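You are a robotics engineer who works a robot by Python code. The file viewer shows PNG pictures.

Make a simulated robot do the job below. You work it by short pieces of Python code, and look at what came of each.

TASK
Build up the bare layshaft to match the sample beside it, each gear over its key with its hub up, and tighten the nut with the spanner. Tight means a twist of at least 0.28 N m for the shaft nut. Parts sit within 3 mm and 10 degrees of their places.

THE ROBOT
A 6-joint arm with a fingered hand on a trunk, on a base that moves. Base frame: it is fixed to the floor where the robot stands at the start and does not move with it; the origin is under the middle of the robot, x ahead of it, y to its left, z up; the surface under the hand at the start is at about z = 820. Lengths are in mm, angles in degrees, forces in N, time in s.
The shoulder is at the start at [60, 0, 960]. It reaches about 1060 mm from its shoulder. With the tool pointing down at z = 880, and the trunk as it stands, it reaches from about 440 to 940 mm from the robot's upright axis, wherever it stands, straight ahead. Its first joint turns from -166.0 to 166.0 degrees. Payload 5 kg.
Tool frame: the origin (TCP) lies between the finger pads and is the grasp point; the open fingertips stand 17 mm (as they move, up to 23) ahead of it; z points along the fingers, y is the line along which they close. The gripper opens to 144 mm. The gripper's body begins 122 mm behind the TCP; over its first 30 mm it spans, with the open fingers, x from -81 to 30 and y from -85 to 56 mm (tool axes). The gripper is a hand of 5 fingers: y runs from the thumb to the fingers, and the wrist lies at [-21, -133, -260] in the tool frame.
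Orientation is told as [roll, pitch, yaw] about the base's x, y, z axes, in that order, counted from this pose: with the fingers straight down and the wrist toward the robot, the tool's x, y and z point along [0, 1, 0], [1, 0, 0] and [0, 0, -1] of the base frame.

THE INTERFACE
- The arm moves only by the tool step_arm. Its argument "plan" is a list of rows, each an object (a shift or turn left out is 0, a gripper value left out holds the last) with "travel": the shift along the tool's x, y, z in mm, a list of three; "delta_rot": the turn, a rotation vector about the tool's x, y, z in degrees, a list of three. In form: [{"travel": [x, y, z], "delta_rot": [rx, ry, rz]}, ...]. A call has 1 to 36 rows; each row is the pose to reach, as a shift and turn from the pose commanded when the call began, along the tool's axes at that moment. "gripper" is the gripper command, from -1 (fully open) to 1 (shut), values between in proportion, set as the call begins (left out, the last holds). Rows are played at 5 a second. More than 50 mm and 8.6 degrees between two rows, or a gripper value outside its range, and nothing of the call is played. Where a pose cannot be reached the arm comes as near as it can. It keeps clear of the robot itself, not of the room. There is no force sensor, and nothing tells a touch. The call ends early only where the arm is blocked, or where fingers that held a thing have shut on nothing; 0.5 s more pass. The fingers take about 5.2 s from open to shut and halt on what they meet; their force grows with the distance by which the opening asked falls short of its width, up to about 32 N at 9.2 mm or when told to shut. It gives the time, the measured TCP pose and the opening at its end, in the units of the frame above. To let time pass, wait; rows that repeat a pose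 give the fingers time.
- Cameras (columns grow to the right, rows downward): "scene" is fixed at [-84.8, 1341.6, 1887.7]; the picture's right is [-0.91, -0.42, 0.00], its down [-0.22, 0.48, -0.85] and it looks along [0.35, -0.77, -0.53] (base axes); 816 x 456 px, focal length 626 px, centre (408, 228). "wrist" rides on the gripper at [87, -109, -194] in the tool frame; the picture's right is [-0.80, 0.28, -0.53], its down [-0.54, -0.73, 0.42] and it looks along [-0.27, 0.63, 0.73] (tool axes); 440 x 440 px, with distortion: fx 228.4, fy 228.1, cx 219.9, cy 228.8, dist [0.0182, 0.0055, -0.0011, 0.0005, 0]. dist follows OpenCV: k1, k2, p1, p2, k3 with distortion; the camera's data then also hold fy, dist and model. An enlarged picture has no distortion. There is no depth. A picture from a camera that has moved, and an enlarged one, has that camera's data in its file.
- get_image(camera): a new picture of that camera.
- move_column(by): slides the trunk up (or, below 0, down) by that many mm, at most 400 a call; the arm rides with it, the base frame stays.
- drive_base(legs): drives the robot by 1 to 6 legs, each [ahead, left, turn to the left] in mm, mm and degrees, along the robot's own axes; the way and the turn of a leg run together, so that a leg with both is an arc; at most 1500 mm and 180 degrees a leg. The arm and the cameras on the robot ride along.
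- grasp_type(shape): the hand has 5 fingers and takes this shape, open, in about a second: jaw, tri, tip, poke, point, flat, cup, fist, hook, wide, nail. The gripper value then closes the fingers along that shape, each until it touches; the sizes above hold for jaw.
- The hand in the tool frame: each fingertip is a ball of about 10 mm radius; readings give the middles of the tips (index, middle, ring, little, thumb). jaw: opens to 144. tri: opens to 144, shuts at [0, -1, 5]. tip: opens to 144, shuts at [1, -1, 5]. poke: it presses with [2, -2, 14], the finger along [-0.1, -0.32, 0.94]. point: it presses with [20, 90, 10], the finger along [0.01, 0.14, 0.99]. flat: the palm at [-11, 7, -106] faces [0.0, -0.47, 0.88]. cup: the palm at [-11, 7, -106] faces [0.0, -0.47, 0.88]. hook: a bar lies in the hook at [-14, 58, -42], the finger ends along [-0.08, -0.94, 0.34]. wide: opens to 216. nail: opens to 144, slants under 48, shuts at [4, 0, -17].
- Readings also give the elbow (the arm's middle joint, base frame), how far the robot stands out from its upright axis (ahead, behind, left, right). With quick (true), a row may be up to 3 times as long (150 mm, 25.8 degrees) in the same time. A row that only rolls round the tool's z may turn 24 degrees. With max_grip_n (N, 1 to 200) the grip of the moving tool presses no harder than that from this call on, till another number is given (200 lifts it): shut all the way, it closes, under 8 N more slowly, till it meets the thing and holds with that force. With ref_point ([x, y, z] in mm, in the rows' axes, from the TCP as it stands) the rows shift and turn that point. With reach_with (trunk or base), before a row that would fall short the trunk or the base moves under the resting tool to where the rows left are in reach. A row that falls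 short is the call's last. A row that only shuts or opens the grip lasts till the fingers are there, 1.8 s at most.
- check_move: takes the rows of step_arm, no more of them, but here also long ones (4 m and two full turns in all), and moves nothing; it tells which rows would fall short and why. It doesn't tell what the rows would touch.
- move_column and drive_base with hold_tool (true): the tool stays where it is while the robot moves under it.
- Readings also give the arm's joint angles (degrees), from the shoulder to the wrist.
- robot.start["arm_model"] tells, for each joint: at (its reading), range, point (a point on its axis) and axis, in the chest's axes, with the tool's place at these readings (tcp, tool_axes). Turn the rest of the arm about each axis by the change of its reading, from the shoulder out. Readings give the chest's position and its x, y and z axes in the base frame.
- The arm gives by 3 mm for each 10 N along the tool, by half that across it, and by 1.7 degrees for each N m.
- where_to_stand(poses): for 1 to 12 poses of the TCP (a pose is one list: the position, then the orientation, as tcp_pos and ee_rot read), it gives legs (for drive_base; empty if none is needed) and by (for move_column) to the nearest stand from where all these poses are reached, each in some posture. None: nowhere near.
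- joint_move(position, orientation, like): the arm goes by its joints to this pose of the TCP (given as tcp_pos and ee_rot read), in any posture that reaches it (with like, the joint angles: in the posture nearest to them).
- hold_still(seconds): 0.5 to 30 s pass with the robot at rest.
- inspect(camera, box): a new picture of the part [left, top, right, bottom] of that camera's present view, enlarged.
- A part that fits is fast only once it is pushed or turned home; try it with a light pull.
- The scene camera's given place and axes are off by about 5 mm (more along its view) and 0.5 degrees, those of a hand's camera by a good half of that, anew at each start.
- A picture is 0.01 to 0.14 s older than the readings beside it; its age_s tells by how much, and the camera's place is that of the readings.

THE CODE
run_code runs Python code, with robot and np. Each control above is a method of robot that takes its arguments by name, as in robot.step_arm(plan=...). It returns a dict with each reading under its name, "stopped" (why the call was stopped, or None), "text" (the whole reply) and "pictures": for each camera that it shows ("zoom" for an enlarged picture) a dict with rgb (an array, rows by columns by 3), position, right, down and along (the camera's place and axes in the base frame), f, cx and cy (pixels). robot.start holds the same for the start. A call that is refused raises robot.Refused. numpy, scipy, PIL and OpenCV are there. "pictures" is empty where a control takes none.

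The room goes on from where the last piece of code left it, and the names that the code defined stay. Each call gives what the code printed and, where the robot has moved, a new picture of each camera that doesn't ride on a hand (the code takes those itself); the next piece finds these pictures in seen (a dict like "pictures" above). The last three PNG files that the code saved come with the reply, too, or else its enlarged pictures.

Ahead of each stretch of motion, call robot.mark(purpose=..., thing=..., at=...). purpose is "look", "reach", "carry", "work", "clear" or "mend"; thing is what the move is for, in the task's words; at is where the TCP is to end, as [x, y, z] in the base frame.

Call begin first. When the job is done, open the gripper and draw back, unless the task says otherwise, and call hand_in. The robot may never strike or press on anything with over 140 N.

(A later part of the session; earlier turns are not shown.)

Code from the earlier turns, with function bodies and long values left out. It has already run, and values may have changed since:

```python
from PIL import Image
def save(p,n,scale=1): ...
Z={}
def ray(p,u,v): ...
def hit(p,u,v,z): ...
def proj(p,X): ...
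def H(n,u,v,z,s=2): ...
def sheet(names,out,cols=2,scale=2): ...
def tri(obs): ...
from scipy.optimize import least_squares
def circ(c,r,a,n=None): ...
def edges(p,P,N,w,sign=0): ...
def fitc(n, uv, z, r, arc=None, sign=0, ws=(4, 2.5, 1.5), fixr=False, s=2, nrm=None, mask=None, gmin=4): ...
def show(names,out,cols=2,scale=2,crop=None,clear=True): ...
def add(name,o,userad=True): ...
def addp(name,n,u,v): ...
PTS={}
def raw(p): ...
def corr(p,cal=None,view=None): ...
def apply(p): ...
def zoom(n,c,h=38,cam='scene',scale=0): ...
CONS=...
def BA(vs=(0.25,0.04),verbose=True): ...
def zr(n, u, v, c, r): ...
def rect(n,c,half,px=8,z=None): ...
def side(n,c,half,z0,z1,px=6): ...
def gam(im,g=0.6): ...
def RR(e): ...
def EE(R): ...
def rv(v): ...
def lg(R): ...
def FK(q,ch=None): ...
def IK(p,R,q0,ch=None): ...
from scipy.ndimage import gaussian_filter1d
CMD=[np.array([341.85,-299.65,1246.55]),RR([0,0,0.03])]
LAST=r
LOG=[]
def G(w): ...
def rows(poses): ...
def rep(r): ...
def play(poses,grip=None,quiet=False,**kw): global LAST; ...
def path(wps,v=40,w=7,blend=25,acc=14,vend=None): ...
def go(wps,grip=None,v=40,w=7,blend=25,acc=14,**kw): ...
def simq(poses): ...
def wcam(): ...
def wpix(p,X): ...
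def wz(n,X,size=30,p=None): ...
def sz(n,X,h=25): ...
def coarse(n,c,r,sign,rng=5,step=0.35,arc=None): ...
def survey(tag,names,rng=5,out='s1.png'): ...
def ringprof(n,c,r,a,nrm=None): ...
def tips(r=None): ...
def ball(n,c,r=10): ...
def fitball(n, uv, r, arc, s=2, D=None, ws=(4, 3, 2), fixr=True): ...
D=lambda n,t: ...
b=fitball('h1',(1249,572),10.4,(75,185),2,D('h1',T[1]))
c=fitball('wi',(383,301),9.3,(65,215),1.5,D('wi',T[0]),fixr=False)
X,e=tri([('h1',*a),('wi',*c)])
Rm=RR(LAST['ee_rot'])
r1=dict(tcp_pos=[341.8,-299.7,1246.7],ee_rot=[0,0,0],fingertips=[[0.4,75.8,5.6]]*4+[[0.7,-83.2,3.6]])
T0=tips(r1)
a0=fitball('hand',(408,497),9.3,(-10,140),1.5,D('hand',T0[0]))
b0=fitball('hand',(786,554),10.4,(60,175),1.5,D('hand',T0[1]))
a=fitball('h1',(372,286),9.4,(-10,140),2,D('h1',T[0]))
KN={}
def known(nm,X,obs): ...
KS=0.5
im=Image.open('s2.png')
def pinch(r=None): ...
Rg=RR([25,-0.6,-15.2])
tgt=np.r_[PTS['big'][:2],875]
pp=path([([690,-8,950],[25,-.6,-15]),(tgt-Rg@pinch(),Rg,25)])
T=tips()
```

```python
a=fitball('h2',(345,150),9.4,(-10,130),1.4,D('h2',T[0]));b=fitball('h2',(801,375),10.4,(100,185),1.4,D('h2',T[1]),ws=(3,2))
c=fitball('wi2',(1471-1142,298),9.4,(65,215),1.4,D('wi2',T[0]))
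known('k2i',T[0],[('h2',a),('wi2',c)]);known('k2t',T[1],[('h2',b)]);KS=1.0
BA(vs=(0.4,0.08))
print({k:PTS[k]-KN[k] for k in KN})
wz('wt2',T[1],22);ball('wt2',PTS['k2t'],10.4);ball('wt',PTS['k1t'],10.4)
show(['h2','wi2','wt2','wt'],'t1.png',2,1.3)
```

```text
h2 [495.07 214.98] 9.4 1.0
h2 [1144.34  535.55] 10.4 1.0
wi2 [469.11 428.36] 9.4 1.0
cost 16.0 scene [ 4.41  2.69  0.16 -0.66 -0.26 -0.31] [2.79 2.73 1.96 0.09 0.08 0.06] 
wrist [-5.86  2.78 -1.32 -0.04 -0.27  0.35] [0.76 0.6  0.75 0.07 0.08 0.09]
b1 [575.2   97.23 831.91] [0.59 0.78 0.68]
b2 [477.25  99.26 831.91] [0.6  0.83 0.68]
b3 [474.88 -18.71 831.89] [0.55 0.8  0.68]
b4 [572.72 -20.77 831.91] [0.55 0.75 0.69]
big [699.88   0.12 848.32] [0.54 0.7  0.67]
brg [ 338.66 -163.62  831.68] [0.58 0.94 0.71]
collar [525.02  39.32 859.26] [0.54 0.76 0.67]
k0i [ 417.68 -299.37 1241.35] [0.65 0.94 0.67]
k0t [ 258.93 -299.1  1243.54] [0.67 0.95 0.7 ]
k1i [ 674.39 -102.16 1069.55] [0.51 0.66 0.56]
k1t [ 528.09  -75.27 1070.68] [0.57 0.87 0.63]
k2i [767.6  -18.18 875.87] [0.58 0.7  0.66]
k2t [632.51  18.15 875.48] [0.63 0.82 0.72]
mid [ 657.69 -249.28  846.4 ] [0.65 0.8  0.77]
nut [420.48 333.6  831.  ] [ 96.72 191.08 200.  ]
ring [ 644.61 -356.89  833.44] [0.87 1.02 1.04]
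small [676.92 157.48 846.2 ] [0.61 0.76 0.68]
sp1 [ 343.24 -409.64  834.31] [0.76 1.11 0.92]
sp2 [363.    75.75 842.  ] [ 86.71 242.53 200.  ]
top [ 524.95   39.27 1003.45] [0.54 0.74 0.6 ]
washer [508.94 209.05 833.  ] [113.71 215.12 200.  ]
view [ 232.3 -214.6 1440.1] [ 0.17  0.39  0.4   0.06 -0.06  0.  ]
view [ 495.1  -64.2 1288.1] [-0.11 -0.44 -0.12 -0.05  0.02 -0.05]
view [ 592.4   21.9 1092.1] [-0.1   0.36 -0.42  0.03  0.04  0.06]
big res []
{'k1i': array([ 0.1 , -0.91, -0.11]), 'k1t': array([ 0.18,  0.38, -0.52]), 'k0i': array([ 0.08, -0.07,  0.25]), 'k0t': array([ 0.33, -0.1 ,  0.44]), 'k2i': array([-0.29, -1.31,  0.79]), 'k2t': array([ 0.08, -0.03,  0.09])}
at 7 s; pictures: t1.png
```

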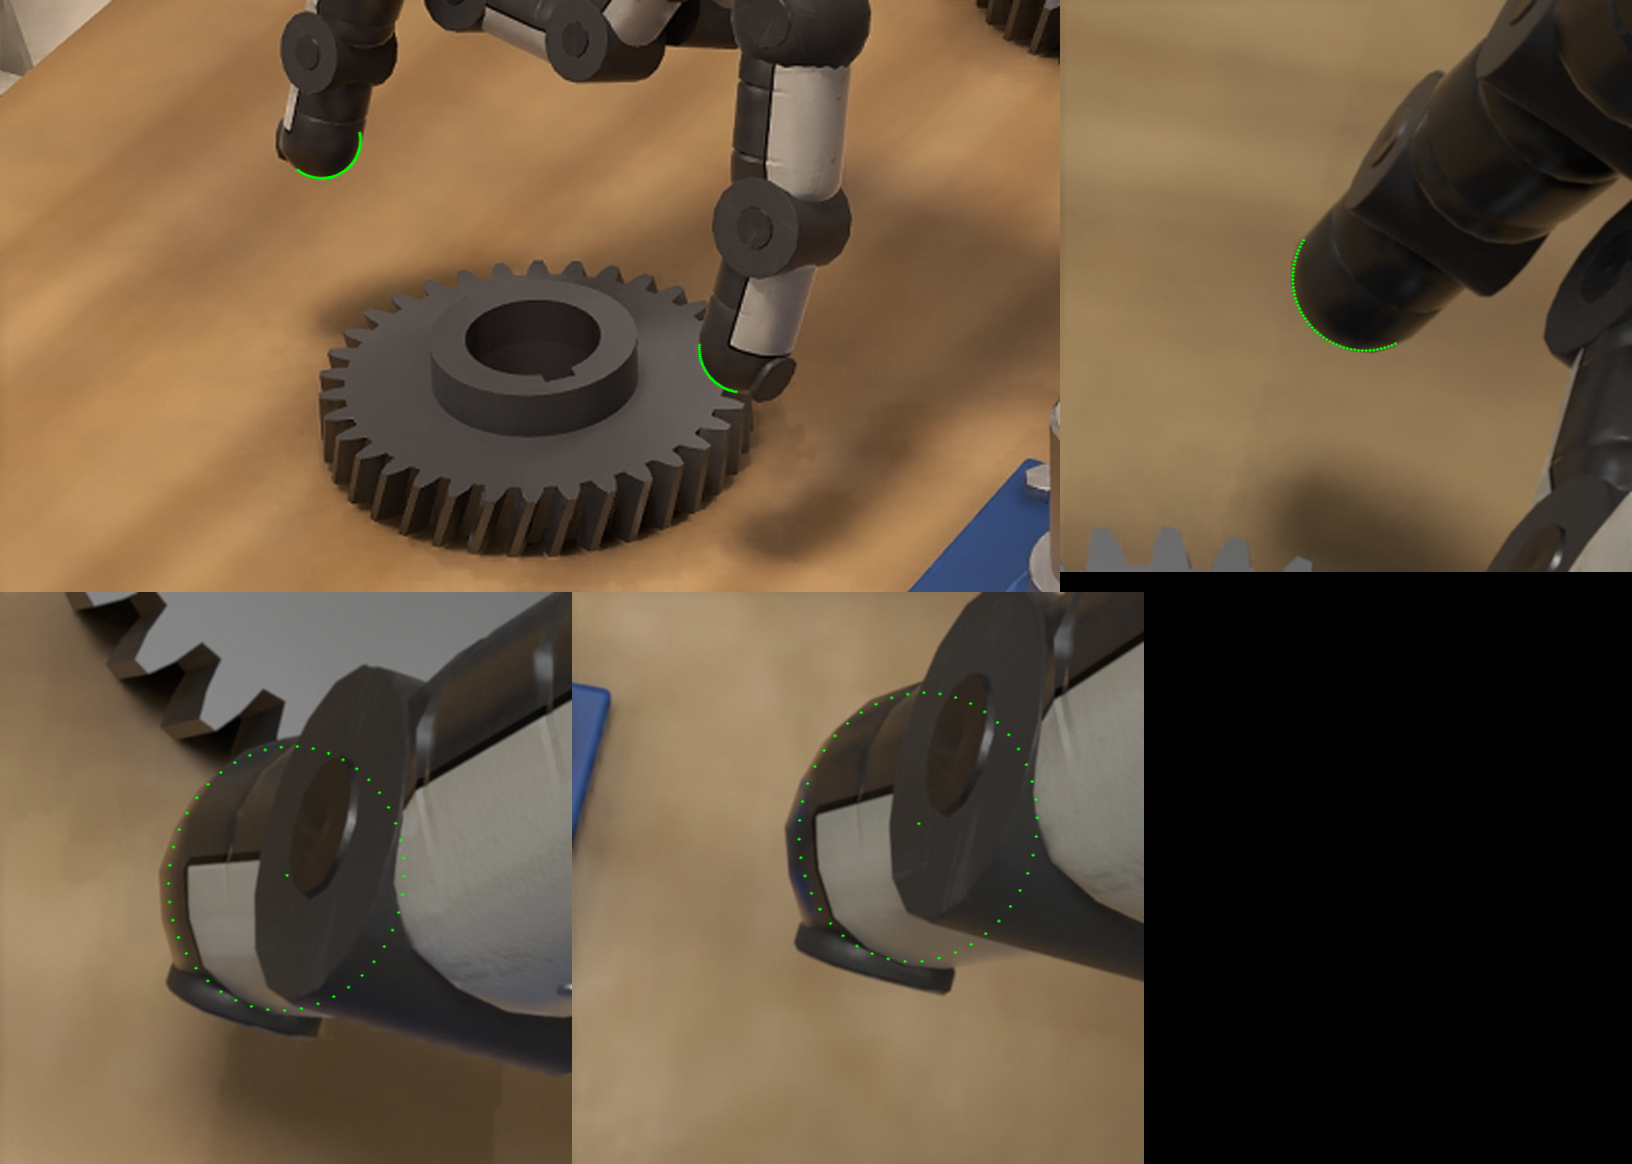

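```python
def rel(d,R=None,**kw): return go([(CMD[0]+np.array(d,float),CMD[1] if R is None else R)],**kw)
def grip(g,n=1,**kw): return play([(CMD[0].copy(),CMD[1].copy())]*n,g,**kw)
rel([0,0,-43.2],v=15)
grip(1.0,2,max_grip_n=25)
T=tips();sz('h3',T.mean(0)+[0,0,10],24);wz('w3',T.mean(0),80)
show(['h3','w3'],'t1.png',2,1.5)
```

```text
t 8.5 tcp [700.4, -2.0, 837.3] [24.9, -0.4, -15.2] err [ 1.57 -0.39  0.76] [-0.04  0.22 -0.  ] w 120.2 stopped None
  tips [ 0.6 69.   5.7] [ -0.3 -70.9   3.6] world [767.79 -17.26 832.86] [632.33  17.78 833.41] q [10.9, 16.4, 0.0, 112.0, 54.1, 22.7, -45.0] chest [0.7, -0.0, 959.7]
t 10.6 tcp [698.0, -2.6, 837.6] [24.9, 0.0, -15.2] err [-0.83 -0.99  1.06] [ 0.06  0.61 -0.  ] w 94.1 stopped None
  tips [ 0.4 57.3  5.7] [  1.3 -59.6   3.4] world [754.02 -14.96 832.6 ] [641.17  15.55 835.06] q [11.0, 16.5, 0.0, 111.8, 52.7, 23.1, -43.7] chest [0.5, -0.0, 959.7]
at 11 s; pictures: scene, t1.png
```

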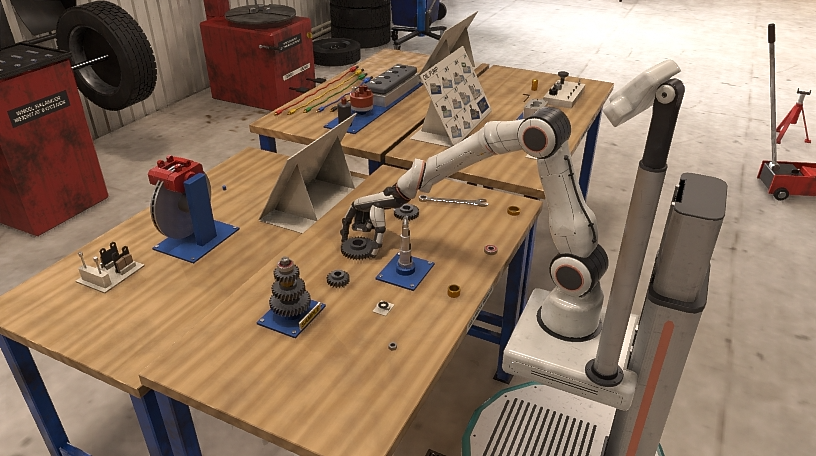

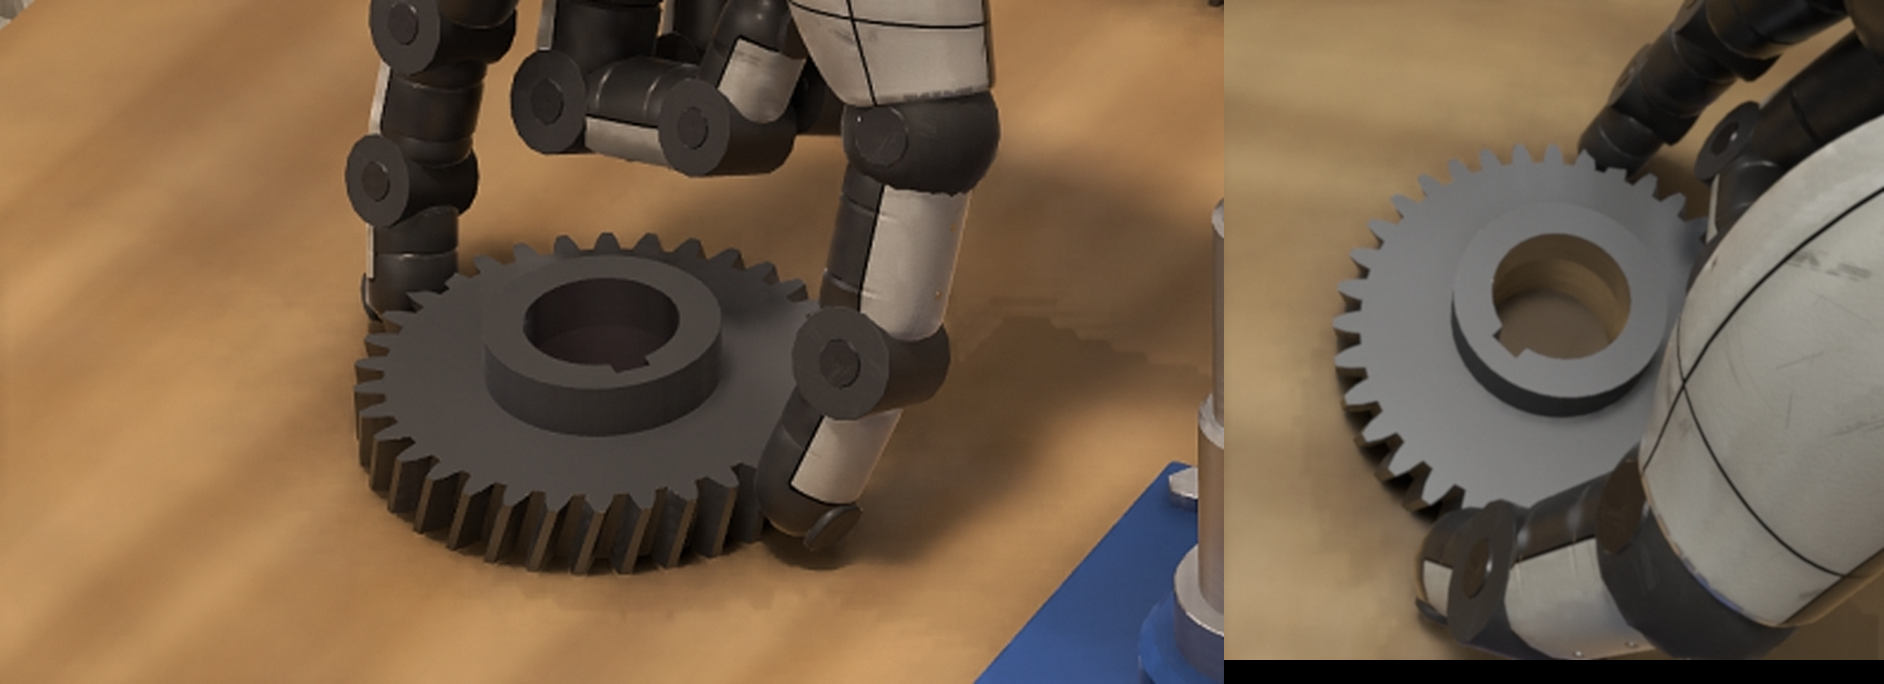

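```python
sz('h3b',T[1]+[10,0,0],13)
b=fitball('h3b',proj(Z['h3b'],T[1])*2,10.4,(95,185),2,D('h3b',T[1]),ws=(8,4,2));print((b/2-proj(Z['h3b'],T[1]))*D('h3b',T[1])/Z['h3b']['f'])
ball('h3b',T[1],10.4)
wz('wt3',T[1],22);ball('wt3',T[1],10.4)
o1=fitc('h3',coarse('h3',PTS['big'],16.3,1),0,16.3,sign=1);o2=fitc('w3',coarse('w3',PTS['big'],16.3,1),0,16.3,sign=1);print(o1['c'],o2['c'],tri([('h3',*o1['uv']*2),('w3',*o2['uv']*2)]))
show(['h3b','wt3'],'t1.png',2,1.5)
```

```text
h3b [839.25 472.83] 10.4 0.5
[-6.81 -1.03]
[699.83   0.2  848.32] [699.71   0.55 848.32] (array([699.57,   0.6 , 848.62]), [0.02, 0.02])
at 11 s; pictures: t1.png
```

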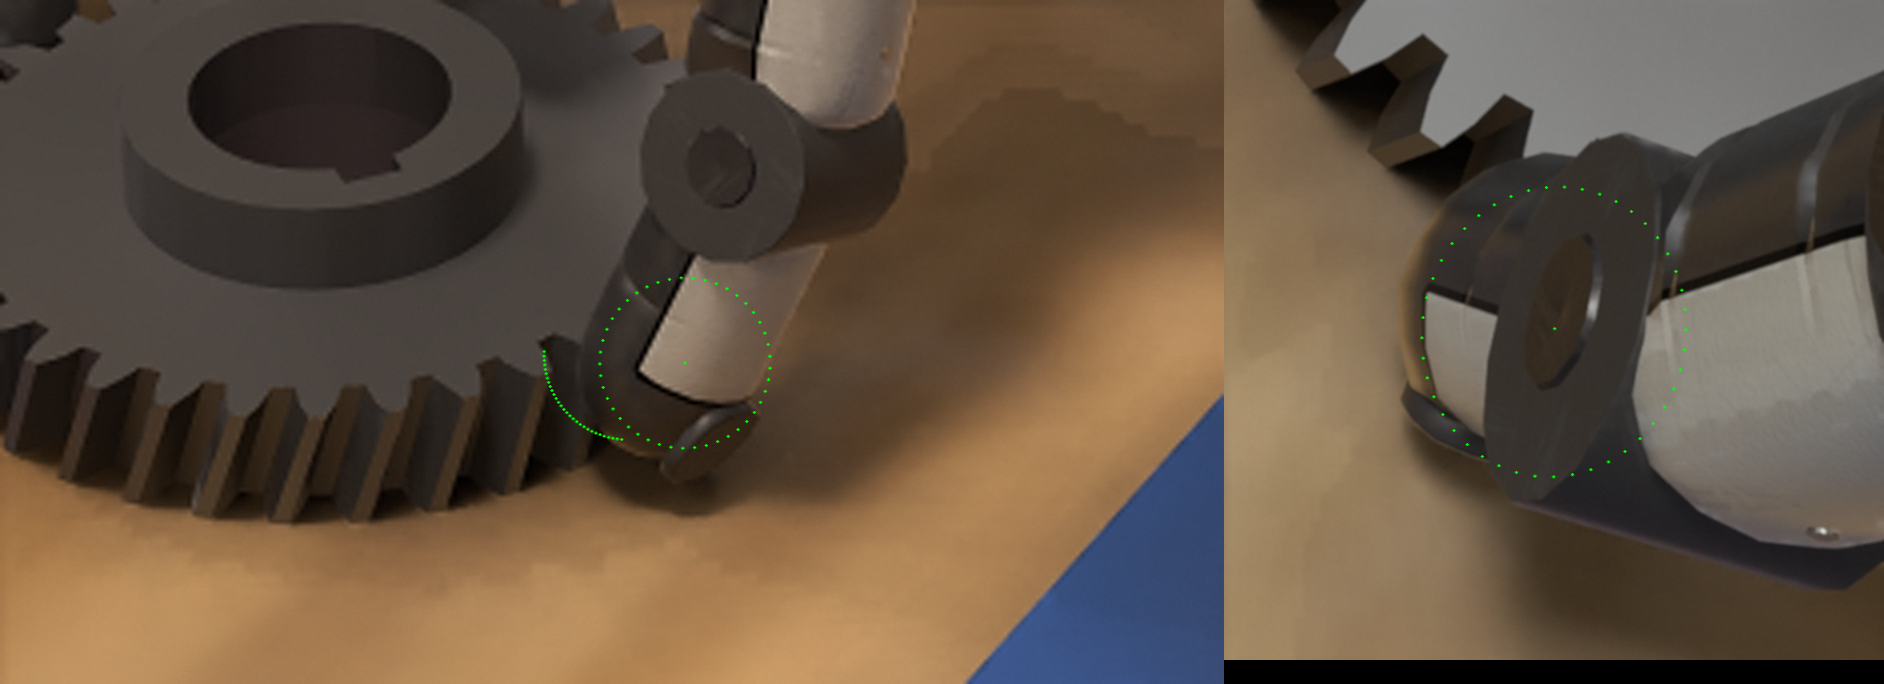

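```python
def fit3(specs,c,nrm=(0,0,1),ws=(4,2.5,1.5,1.2),fixn=False,rfree=True,gmin=4):
    # specs: (picture, dz, r, sign, arcs)
    c=np.array(c,float);x=np.r_[c,nrm[0]/nrm[2],nrm[1]/nrm[2],np.zeros(len(specs))];A=[]
    for n,dz,r,sg,arc in specs:
        a0=np.arctan2(*(Z[n]['position']-c)[[1,0]]);arcs=[(-180,180)] if arc is None else (arc if isinstance(arc,list) else [arc])
        A.append(a0+np.radians(np.concatenate([np.arange(lo,hi,2.) for lo,hi in arcs])))
    n0=x[3:5].copy()
    def mod(y,i,da=0):
        n,dz,r,sg,arc=specs[i];nn=np.r_[y[3:5],1];nn/=np.linalg.norm(nn)
        return proj(Z[n],circ(y[:3]+dz*nn,r+y[5+i],A[i]+da,nn)),proj(Z[n],y[:3]+dz*nn)
    for w in ws:
        dat=[]
        for i,s in enumerate(specs):
            P,C=mod(x,i);T_=mod(x,i,1e-3)[0]-P;N=np.stack([T_[:,1],-T_[:,0]],1);N/=np.linalg.norm(N,axis=1)[:,None];N*=np.sign(((P-C)*N).sum(1))[:,None]
            E,g=edges(Z[s[0]],P,N,w,s[3]);dat.append((E,N,g>gmin))
        f=lambda y:np.concatenate([((mod(y,i)[0]-E)*N).sum(1)[ok] for i,(E,N,ok) in enumerate(dat)]+[np.tile((y[3:5]-n0)*(100 if fixn else 0.01),100),np.tile(y[5:]*(0.1 if rfree else 5),30)])
        x=least_squares(f,x,loss='cauchy',f_scale=.2*w,x_scale=np.r_[1,1,1,.02,.02,np.ones(len(specs))]).x
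    inl=[]
    for i,(E,N,ok) in enumerate(dat):
        P=mod(x,i)[0];Z[specs[i][0]].setdefault('draw',[]).append((P[::2],None));inl.append(round(float((ok&(abs(((P-E)*N).sum(1))<.5)).mean()),2))
    nn=np.r_[x[3:5],1];nn/=np.linalg.norm(nn)
    print('centre',x[:3],'lean x,y deg',np.degrees(x[3:5]),'dr',x[5:],'inl',inl)
    return x[:3],nn
def keyang(n,c,nn,r,guess,span=25):
    rr=r+1.3;a=np.arange(guess-span-25,guess+span+25,.1);I=sum(ringprof(n,c,rr+d,a,nn) for d in(-.4,0,.4))/3
    g=np.linalg.norm(gaussian_filter1d(I,6,axis=0,order=1),axis=1);best=(0,)
    for wd in np.arange(6.4,7.6,.1):
        h=int(round(np.degrees(np.arcsin(wd/2/rr))*10));s=np.sqrt(g[:-2*h]*g[2*h:]);k=s.argmax()
        if s[k]>best[0]: best=(s[k],a[k+h],wd)
    return round(best[1],1),round(best[2],1)
def TP(r=None): r=r or LAST; return np.array(r['tcp_pos']),RR(r['ee_rot'])
HELD={}
def hold(c,nn=(0,0,1),key=0):
    p,R=TP();HELD.update(c=R.T@(np.array(c)-p),n=R.T@np.array(nn,float),k=R.T@np.array([np.cos(np.radians(key)),np.sin(np.radians(key)),0]))
def held():
    p,R=TP();k=R@HELD['k'];return p+R@HELD['c'],R@HELD['n'],np.degrees(np.arctan2(k[1],k[0]))%360
def mgear(rb,rh,hh,rng=5,arcs=None):
    c,nn,k=held();sz('gs',c,16);wz('gw',c,rh+12)
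    us=[]
    for n in('gs','gw'): us.append((n,*proj(Z[n],coarse(n,c,rb,1,rng,arc=arcs))*2))
    c,e=tri(us);print('coarse',c,e)
    c,nn=fit3([('gs',0,rb,1,arcs),('gw',0,rb,1,arcs),('gs',0,rh,-1,(-85,85)),('gw',0,rh,-1,(-90,30))],c,nn)
    ks=[keyang(n,c,nn,rb,k) for n in('gs','gw')];print('keyway',ks)
    show(['gs','gw'],'t1.png',2,1.3);return c,nn,ks[1][0]
print(keyang('w3',o2['c'],None,16.3,138))
hold([699.6,0.5,848.5],key=138.2)
robot.mark(purpose='carry',thing='large gear',at=[525,39,877])
rel([0,0,35],v=14)
c,nn,k=mgear(16.3,25,12,8)
```

```text
(np.float64(138.7), np.float64(7.4))
t 11.9 tcp [699.6, -1.3, 871.8] [24.8, -0.5, -15.2] err [0.77 0.31 0.26] [-0.17  0.15 -0.  ] w 93.7 stopped None
  tips [-0.8 57.9  5.7] [ -0.6 -59.3   3.8] world [755.96 -14.89 866.8 ] [642.68  15.25 867.58] q [10.9, 13.4, 0.0, 110.5, 43.4, 25.7, -35.2] chest [1.2, -0.0, 959.6]
coarse [699.57   0.43 882.49] [0.28, 0.28]
centre [700.2  -0.1 881.9] lean x,y deg [-1.19  0.97] dr [ 0.1  -0.06  0.04 -0.16] inl [0.56, 0.8, 0.85, 0.82]
keyway [(np.float64(140.2), np.float64(7.5)), (np.float64(139.4), np.float64(7.5))]
at 12 s; pictures: scene, t1.png
```

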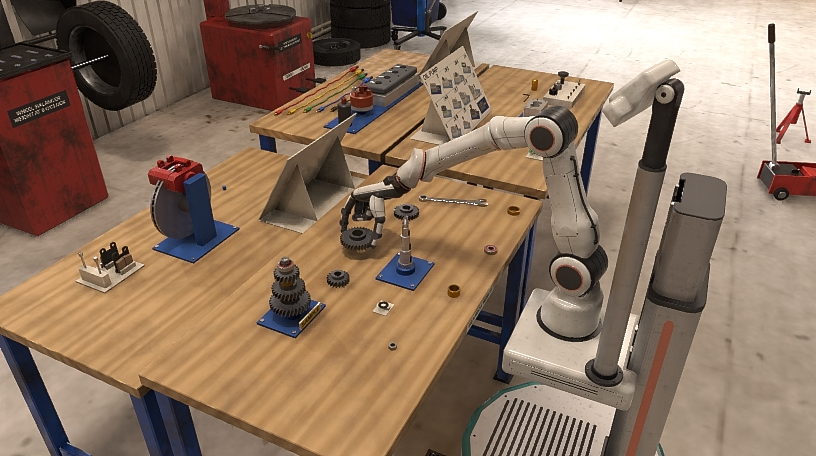

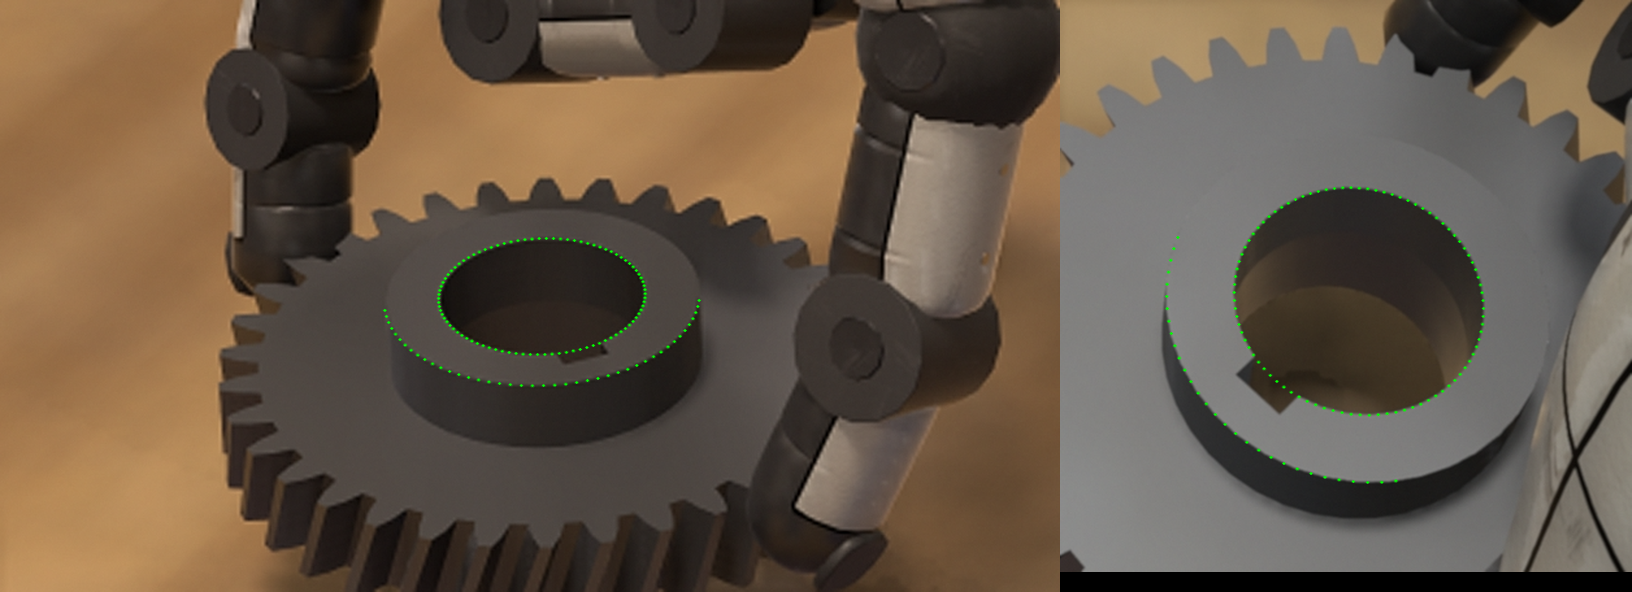

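```python
for a,b,cc in [('h3','w3',[699.6,.5,848.5]),('gears','v2big',PTS['big']),('gs','gw',c)]:
    print(a)
    fit3([(a,0,16.3,1,None),(b,0,16.3,1,None),(a,0,25,-1,(-85,85)),(b,0,25,-1,(-90,30))],cc)
    fit3([(a,0,16.3,1,None),(b,0,16.3,1,None),(a,0,25,-1,(-85,85)),(b,0,25,-1,(-70,50)),(a,-12,25,1,(-70,70)),(b,-12,25,1,(-60,50))],cc,rfree=False)
show(['h3','w3','gs','gw'],'t1.png',2,1.3)
```

```text
h3
centre [699.56   0.6  848.62] lean x,y deg [-0.17  0.17] dr [-0.02 -0.12 -0.13 -0.01] inl [0.92, 0.93, 0.94, 0.78]
centre [699.59   0.58 848.62] lean x,y deg [-0.08  0.04] dr [ 0.   -0.09 -0.01  0.01 -0.01 -0.03] inl [0.91, 0.93, 0.86, 0.95, 1.0, 0.78]
gears
centre [699.91   0.1  848.21] lean x,y deg [-0.16  0.06] dr [-0.02  0.01 -0.06 -0.02] inl [0.93, 0.92, 0.96, 0.83]
centre [699.92   0.09 848.22] lean x,y deg [-0.14 -0.01] dr [-0.    0.01 -0.   -0.01 -0.   -0.02] inl [0.93, 0.92, 0.96, 1.0, 1.0, 1.0]
gs
centre [700.2  -0.1 881.9] lean x,y deg [-1.19  0.97] dr [ 0.1  -0.06  0.05 -0.16] inl [0.56, 0.82, 0.85, 0.82]
centre [700.22  -0.12 881.86] lean x,y deg [-1.17  1.02] dr [ 0.01 -0.04  0.   -0.13  0.   -0.14] inl [0.52, 0.78, 0.85, 0.97, 0.81, 1.0]
at 12 s; pictures: t1.png
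```

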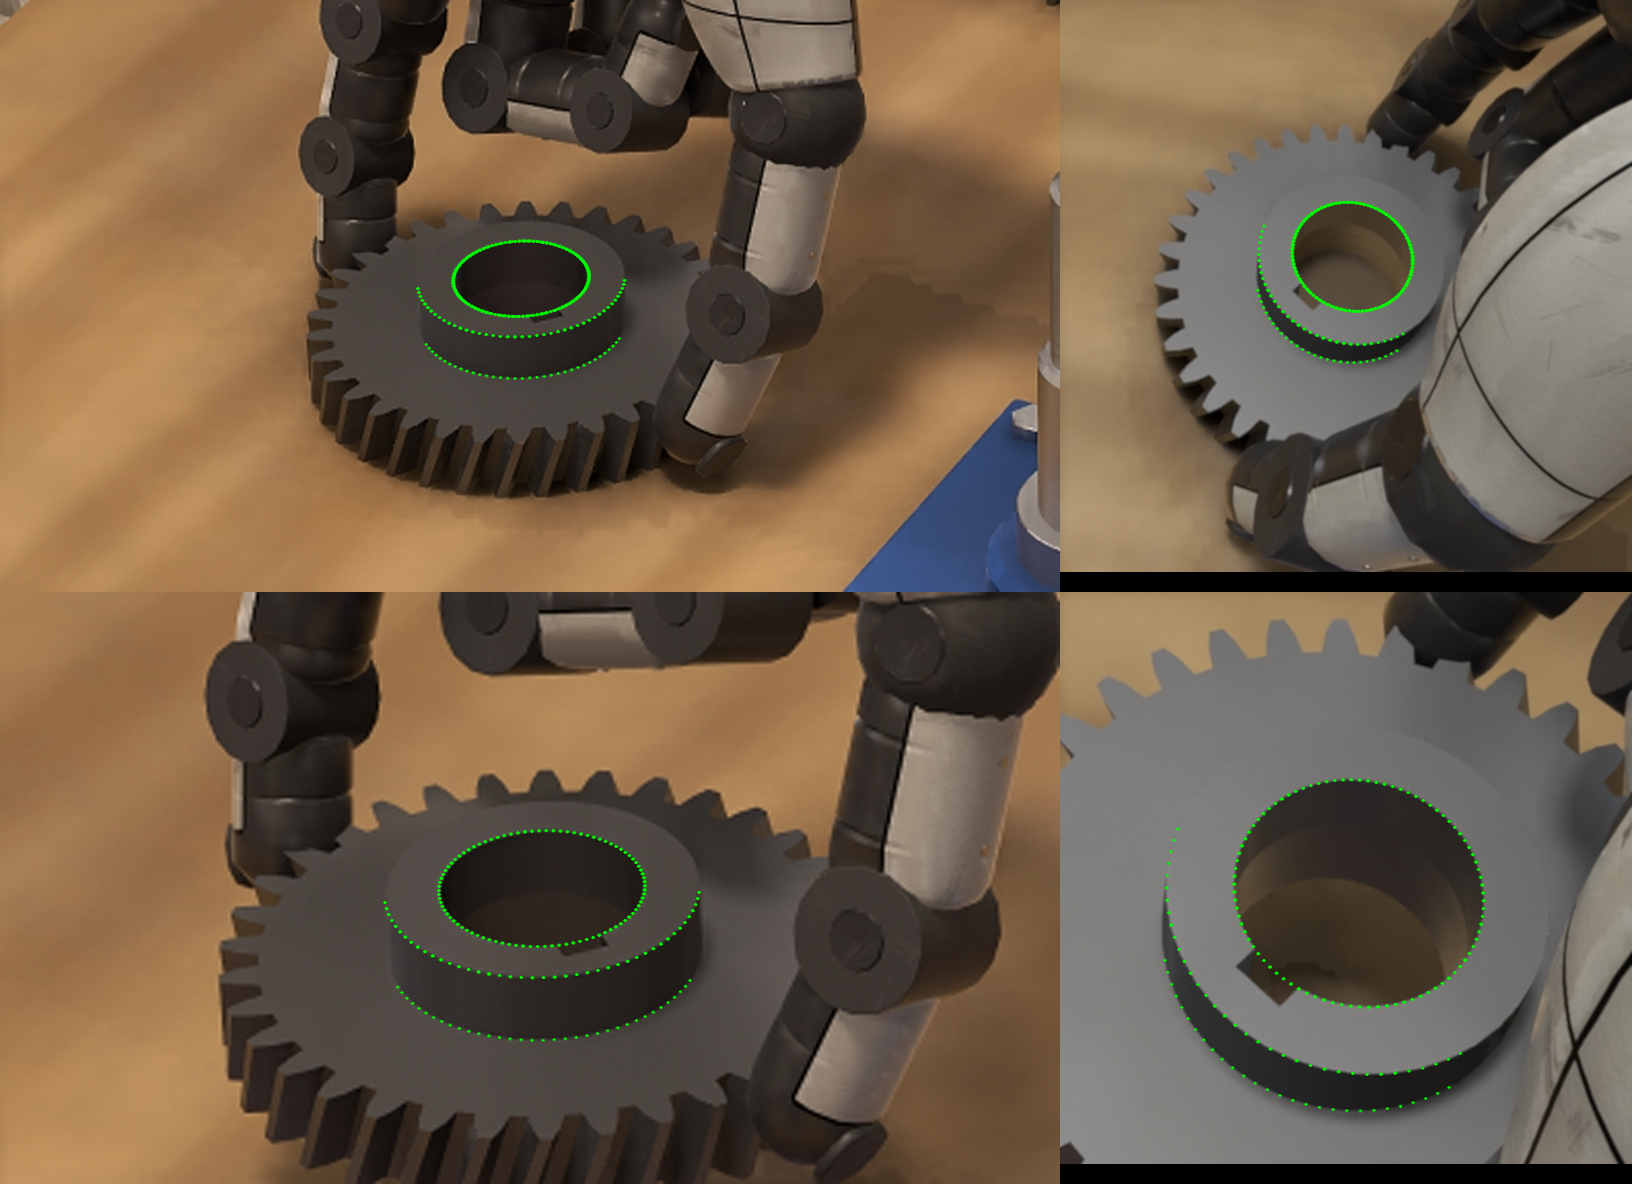

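```python
def mgear(rb,rh,hh,rng=4,arcs=None,wa=(-70,50),pic=True):
    c,nn,k=held();sz('gs',c,22);wz('gw',c,rh+16)
    us=[]
    for n in('gs','gw'): us.append((n,*proj(Z[n],coarse(n,c,rb,1,rng,arc=arcs))*2))
    c,e=tri(us);print('coarse',c,e)
    c,nn=fit3([('gs',0,rb,1,arcs),('gw',0,rb,1,arcs),('gs',0,rh,-1,(-85,85)),('gw',0,rh,-1,wa),('gs',-hh,rh,1,(-70,70)),('gw',-hh,rh,1,(wa[0]+10,wa[1]))],c,nn,rfree=False)
    ks=[keyang(n,c,nn,rb,k,10) for n in('gs','gw')];print('keyway',np.array(ks).tolist())
    if pic: show(['gs','gw'],'t1.png',2,1.3)
    return c,nn,ks[1][0]
def place(cw,key,err=True):
    # commanded pose that sets the held part upright with its top centre at cw
    n=HELD['n'];k=HELD['k']-n*(HELD['k']@n);k/=np.linalg.norm(k)
    kw=np.array([np.cos(np.radians(key)),np.sin(np.radians(key)),0]);up=np.array([0,0,1.])
    R=np.stack([kw,np.cross(up,kw),up],1)@np.stack([k,np.cross(n,k),n],1).T;p=np.array(cw,float)-R@HELD['c']
    if err:
        pm,Rm=TP();p=p+CMD[0]-pm;R=CMD[1]@Rm.T@R
    return p,R
def mtop(ns=('gs','gw')):
    us=[]
    for n in ns:
        o=fitc(n,coarse(n,PTS['top'],5.05,-1,2.5,.2),0,5.05,sign=-1,ws=(2,1.5,1));us.append((n,*o['uv']*2));print('top',n,o['c'],round(o['r'],2),round(o['inl'],2))
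    if len(us)>1: X,e=tri(us);print('top tri',X,e);return X
KEY=178.8;S=PTS['top'].copy()
hold(c,nn,139.5)
p1,R1=place([S[0],S[1],1062],KEY,False);p2,R2=place([S[0],S[1],1004],KEY,False)
pp=path([([680,5,p1[2]-5],[25,-.6,0]),(p1,R1),(p2,R2,14)],v=32,blend=22);simq(pp)
print(np.array([p+R@HELD['c'] for p,R in pp])[4:])
play(pp)
c,nn,k=mgear(16.3,25,12,pic=False);X=mtop();show(['gs','gw'],'t1.png',2,1.5)
```

```text
rows 17 end q [ 19.  -3.   0. 112.  24.  77. -74.] margin 35 max step 6.8
[[ 685.77    4.35 1006.49]
 [ 682.18    5.59 1038.16]
 [ 666.91    9.11 1056.91]
 [ 636.03   15.68 1058.42]
 [ 604.7    22.34 1059.43]
 [ 573.36   29.   1060.44]
 [ 546.09   34.79 1061.27]
 [ 530.19   38.16 1058.51]
 [ 525.59   39.14 1049.25]
 [ 524.95   39.27 1035.93]
 [ 524.95   39.27 1021.93]
 [ 524.95   39.27 1009.2 ]
 [ 524.95   39.27 1004.  ]]
clock: 13.2
tcp_pos: [690.5, -0.1, 964.5]
ee_rot: [24.9, -0.4, -7.6]
grip_width: 36.1
shape: tip
fingertips: [[-0.3, 30.1, 6.2], [-13.4, -4.0, -67.5], [-34.6, -10.0, -78.8], [-52.2, -12.0, -87.1], [0.0, -30.8, 3.4]]
joint angles: [12.9, 9.0, 0.0, 102.2, 28.8, 43.3, -33.9]
elbow: [151.8, -22.1, 1303.3]
joints allow a turn about the tool's z of: [120.0, -110.0]
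trunk travel left (down, up): [-369.0, 221.0]
robot x, y, heading: [2.6, 2.2, 0.3]
stands out: [754.0, 319.0, 319.0, 319.0]
chest position: [0.7, -0.0, 959.6]
chest axes: [[1.0, 0.0, -0.001], [0.0, 1.0, -0.0002], [0.001, 0.0002, 1.0]]
stopped in row 5: the held thing left the tool; the commanded pose is now the measured one
t 13.2 tcp [690.5, -0.1, 964.5] [24.9, -0.4, -7.6] err [165.53 -38.06 -29.4 ] [ -0.33  -1.38 -31.7 ] w 36.1 stopped stopped in row 5: the held thing left the tool; the commanded pose is now the measured one
  tips [-0.3 30.1  6.2] [  0.  -30.8   3.4] world [720.68  -1.77 958.96] [660.18   5.39 961.2 ] q [12.9, 9.0, 0.0, 102.2, 28.8, 43.3, -33.9] chest [0.7, -0.0, 959.6]
Traceback (most recent call last):
  File "code24", line 29, in <module>
    play(pp)
    ~~~~^^^^
  File "code12", line 19, in play
    if r['stopped']: print(r['text']); rep(r); raise RuntimeError('stopped')
                                               ^^^^^^^^^^^^^^^^^^^^^^^^^^^^^
RuntimeError: stopped
at 13 s; pictures: scene
```

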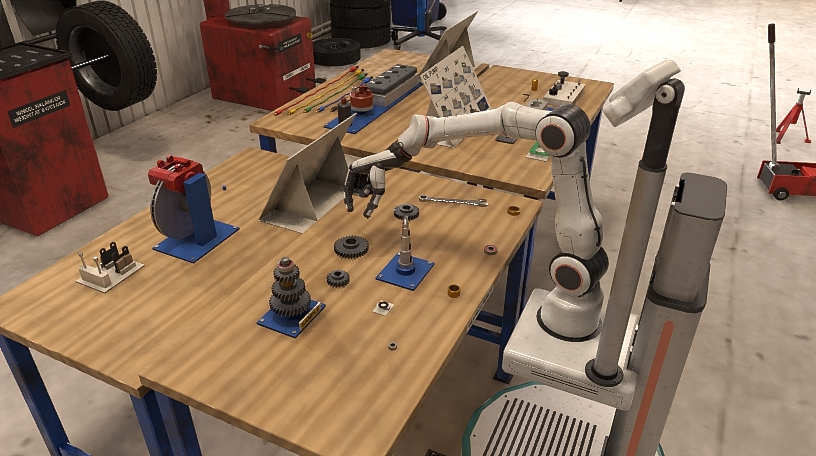

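```python
def sync(): CMD[:]=list(TP())
sync()
sz('f1',[710,0,870],26);wz('f2',[715,0,840],70)
o=fitc('f1',coarse('f1',np.array([718,0,848.3]),16.3,1,20,.7),0,16.3,sign=1);print(o['c'],o['inl'],keyang('f1',o['c'],None,16.3,140,60))
o2=fitc('f2',coarse('f2',o['c'],16.3,1,5),0,16.3,sign=1);print(o2['c'],o2['inl'],keyang('f2',o2['c'],None,16.3,140,60))
show(['f1','f2'],'t1.png',2,1.5)
for l in LOG[-4:]: print(l[2]['text'],'\n')
Z['gs']['draw']=[];Image.fromarray(gam(Z['gs']['rgb'])).resize((1632,912),Image.LANCZOS).save('t2.png')
print(Z['gs']['age_s'],Z['gw']['age_s'])
```

```text
[721.76   3.77 848.3 ] 0.9333333333333333 (np.float64(154.2), np.float64(6.4))
[721.9    4.36 848.3 ] 0.3333333333333333 (np.float64(159.1), np.float64(7.5))
clock: 8.5
tcp_pos: [700.4, -2.0, 837.3]
ee_rot: [24.9, -0.4, -15.2]
grip_width: 120.2
shape: tip
fingertips: [[0.6, 69.0, 5.7], [-13.2, -4.8, -67.0], [-34.1, -10.9, -78.8], [-52.4, -11.1, -87.9], [-0.3, -70.9, 3.6]]
joint angles: [10.9, 16.4, 0.0, 112.0, 54.1, 22.7, -45.0]
elbow: [194.3, -25.3, 1290.9]
joints allow a turn about the tool's z of: [0.0, 0.0]
trunk travel left (down, up): [-369.0, 221.0]
robot x, y, heading: [2.6, 2.2, 0.3]
stands out: [782.0, 319.0, 319.0, 319.0]
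chest position: [0.7, -0.0, 959.7]
chest axes: [[1.0, 0.0, -0.0011], [0.0, 1.0, -0.0002], [0.0011, 0.0002, 1.0]] 

clock: 10.6
tcp_pos: [698.0, -2.6, 837.6]
ee_rot: [24.9, 0.0, -15.2]
grip_width: 94.1
shape: tip
fingertips: [[0.4, 57.3, 5.7], [-12.6, -6.2, -77.7], [-35.2, -9.0, -88.5], [-52.1, -8.4, -96.0], [1.3, -59.6, 3.4]]
joint angles: [11.0, 16.5, 0.0, 111.8, 52.7, 23.1, -43.7]
elbow: [194.3, -25.3, 1290.9]
joints allow a turn about the tool's z of: [0.0, 0.0]
trunk travel left (down, up): [-369.0, 221.0]
robot x, y, heading: [2.6, 2.2, 0.3]
stands out: [776.0, 319.0, 319.0, 319.0]
chest position: [0.5, -0.0, 959.7]
chest axes: [[1.0, 0.0, -0.0008], [0.0, 1.0, -0.0002], [0.0008, 0.0002, 1.0]] 

clock: 11.9
tcp_pos: [699.6, -1.3, 871.8]
ee_rot: [24.8, -0.5, -15.2]
grip_width: 93.7
shape: tip
fingertips: [[-0.8, 57.9, 5.7], [-12.1, -2.8, -84.4], [-36.2, -5.9, -92.6], [-53.1, -7.9, -100.1], [-0.6, -59.3, 3.8]]
joint angles: [10.9, 13.4, 0.0, 110.5, 43.4, 25.7, -35.2]
elbow: [179.3, -21.6, 1294.8]
joints allow a turn about the tool's z of: [0.0, 0.0]
trunk travel left (down, up): [-369.0, 221.0]
robot x, y, heading: [2.6, 2.2, 0.3]
stands out: [776.0, 319.0, 319.0, 319.0]
chest position: [1.2, -0.0, 959.6]
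chest axes: [[1.0, 0.0, -0.0016], [0.0, 1.0, -0.0002], [0.0016, 0.0002, 1.0]] 

clock: 13.2
tcp_pos: [690.5, -0.1, 964.5]
ee_rot: [24.9, -0.4, -7.6]
grip_width: 36.1
shape: tip
fingertips: [[-0.3, 30.1, 6.2], [-13.4, -4.0, -67.5], [-34.6, -10.0, -78.8], [-52.2, -12.0, -87.1], [0.0, -30.8, 3.4]]
joint angles: [12.9, 9.0, 0.0, 102.2, 28.8, 43.3, -33.9]
elbow: [151.8, -22.1, 1303.3]
joints allow a turn about the tool's z of: [120.0, -110.0]
trunk travel left (down, up): [-369.0, 221.0]
robot x, y, heading: [2.6, 2.2, 0.3]
stands out: [754.0, 319.0, 319.0, 319.0]
chest position: [0.7, -0.0, 959.6]
chest axes: [[1.0, 0.0, -0.001], [0.0, 1.0, -0.0002], [0.001, 0.0002, 1.0]]
stopped in row 5: the held thing left the tool; the commanded pose is now the measured one 

0.077 0.022
at 14 s; pictures: t1.png, t2.png
```

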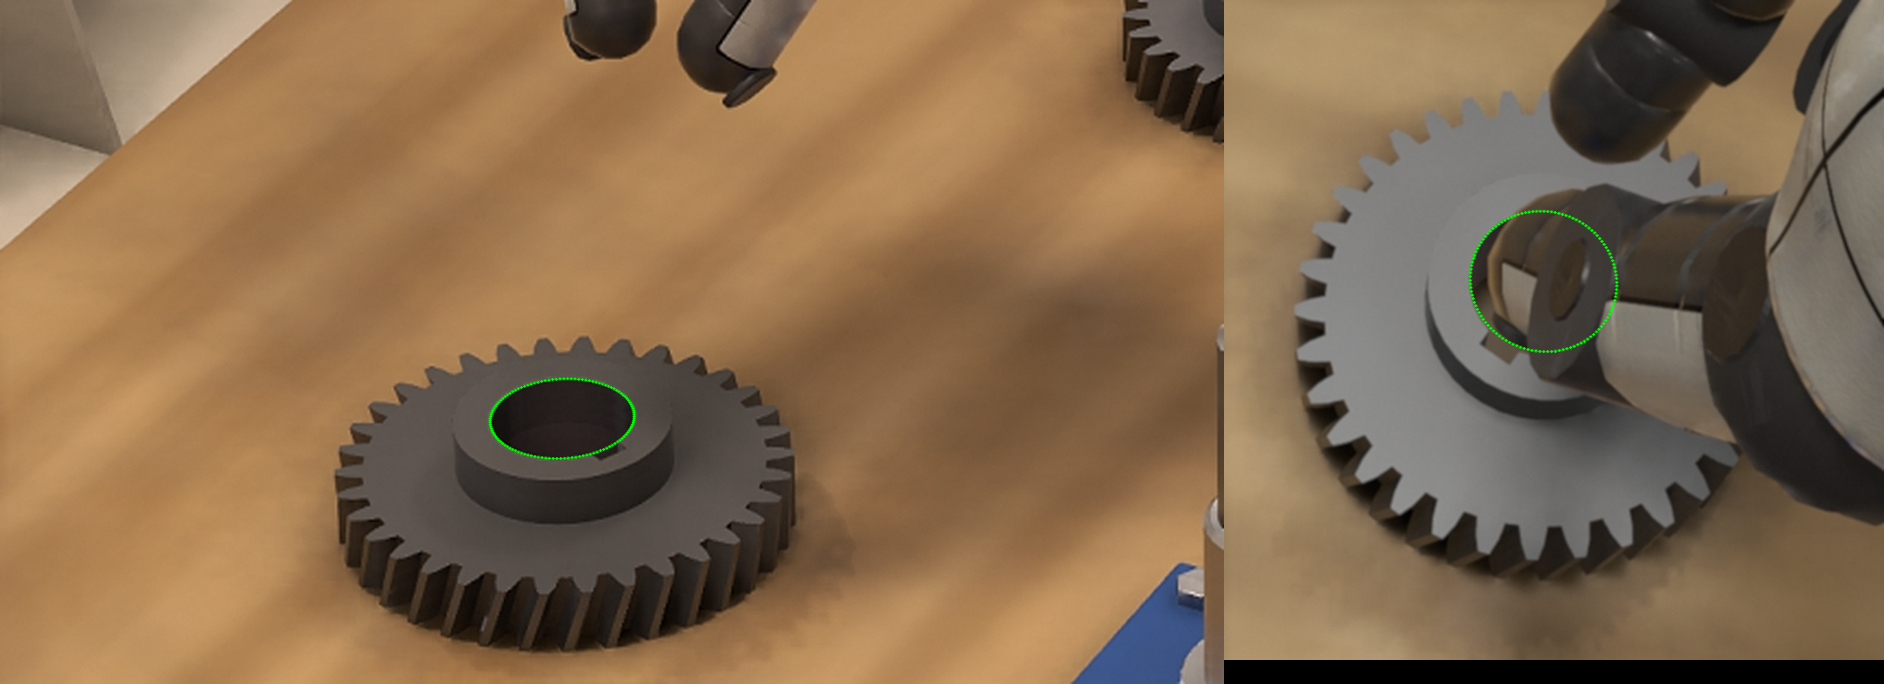

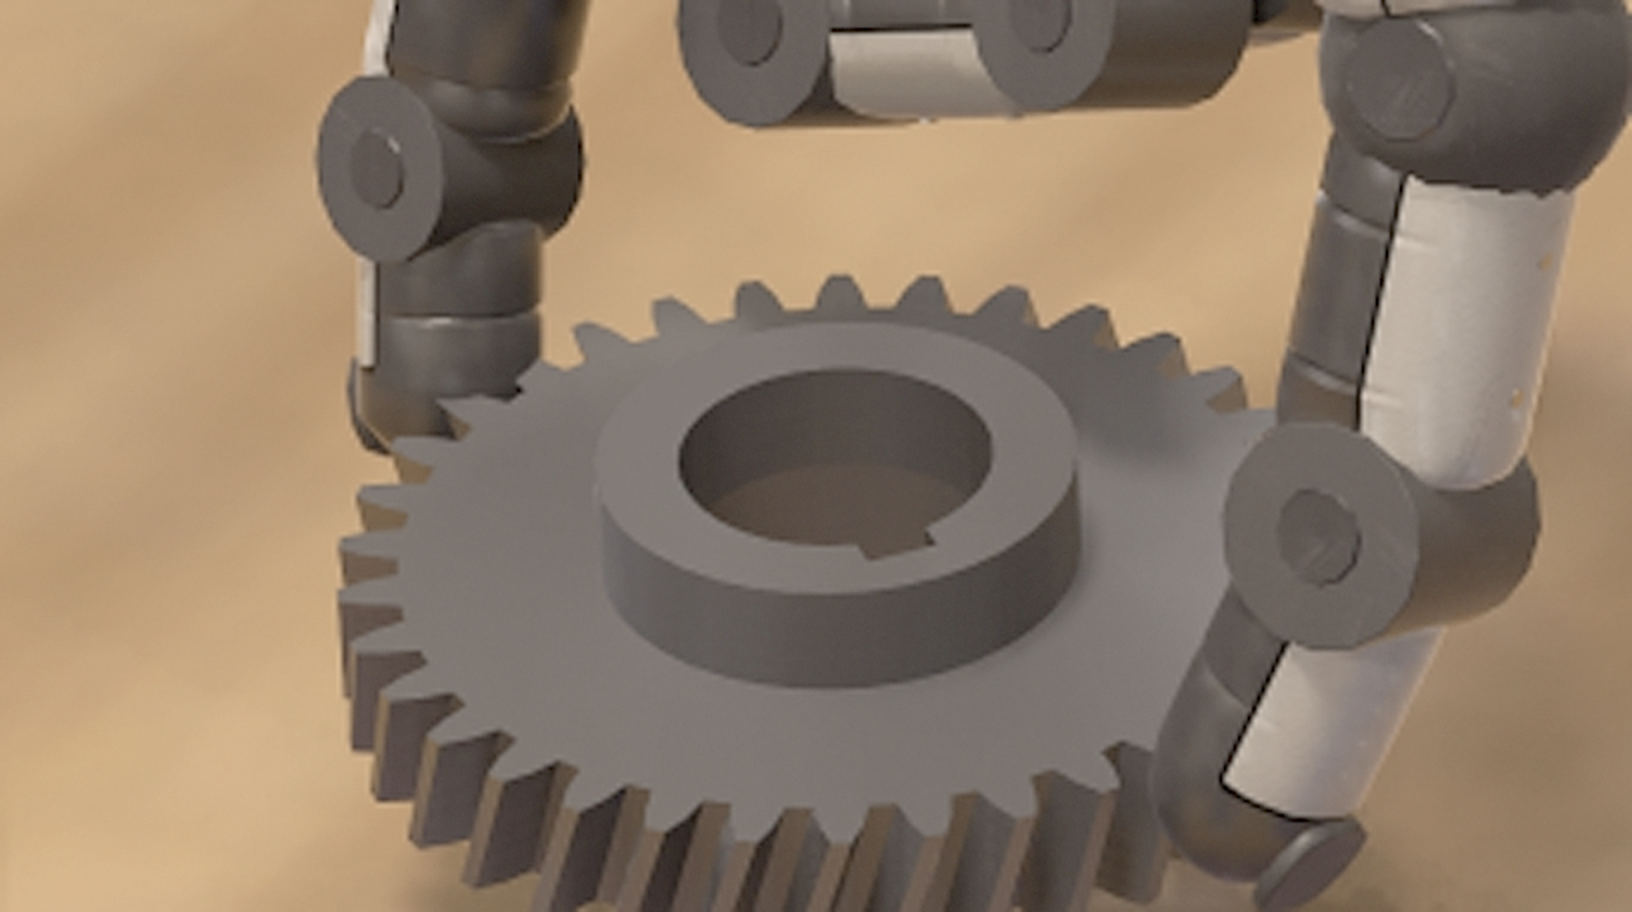

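```python
cg=np.array([700.22,-0.12,881.86])
def plane_hit(n,u,v,c,nrm):
    o,d=ray(Z[n],u/2,v/2);return o+d*((c-o)@nrm)/(d@nrm)
nx=np.array([np.sin(np.radians(15.2)),np.cos(np.radians(15.2)),0])
b=fitball('gs',(1252,782),10.4,(85,185),2,1830,ws=(3,2,2))
for off in(-1,0,1):
    X=plane_hit('gs',*b,cg+off*nx,nx);print('thumb',X,np.linalg.norm((X-cg)[:2]),'face there',881.86-12-1.2)
    X=plane_hit('gs',449,382,cg+off*nx,nx);print('index',X,np.linalg.norm((X-cg)[:2]),'face there',881.86-12+1.2)
    X=plane_hit('h3b',667/1.5*2,374/1.5*2,cg+off*nx,nx);print('thumb on table',X,np.linalg.norm((X-cg)[:2]))
ball('gs',np.array([755.96,-14.89,866.8]),9.4);ball('gs',np.array([642.68,15.25,867.58]),10.4)
show(['gs'],'t1.png',1,2)
r=robot.get_image(camera='scene');print(r.keys())
```

```text
gs [1255.83  783.26] 10.4 0.6764705882352942
thumb [643.9   14.15 865.91] 58.10193532323027 face there 868.66
index [756.38 -16.42 866.08] 58.479289418109204 face there 871.0600000000001
thumb on table [644.62  13.95 831.4 ] 57.35306446719829
thumb [643.22  15.37 866.84] 59.06331613941417 face there 868.66
index [755.61 -15.17 867.02] 57.39362652783376 face there 871.0600000000001
thumb on table [643.95  15.17 832.37] 58.315021227235995
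thumb [642.55  16.59 867.78] 60.0416312911096 face there 868.66
index [754.83 -13.92 867.96] 56.325391988840515 face there 871.0600000000001
thumb on table [643.27  16.39 833.34] 59.294129717603916
dict_keys(['stopped', 'text', 'taken', 'pictures'])
at 14 s; pictures: t1.png
```

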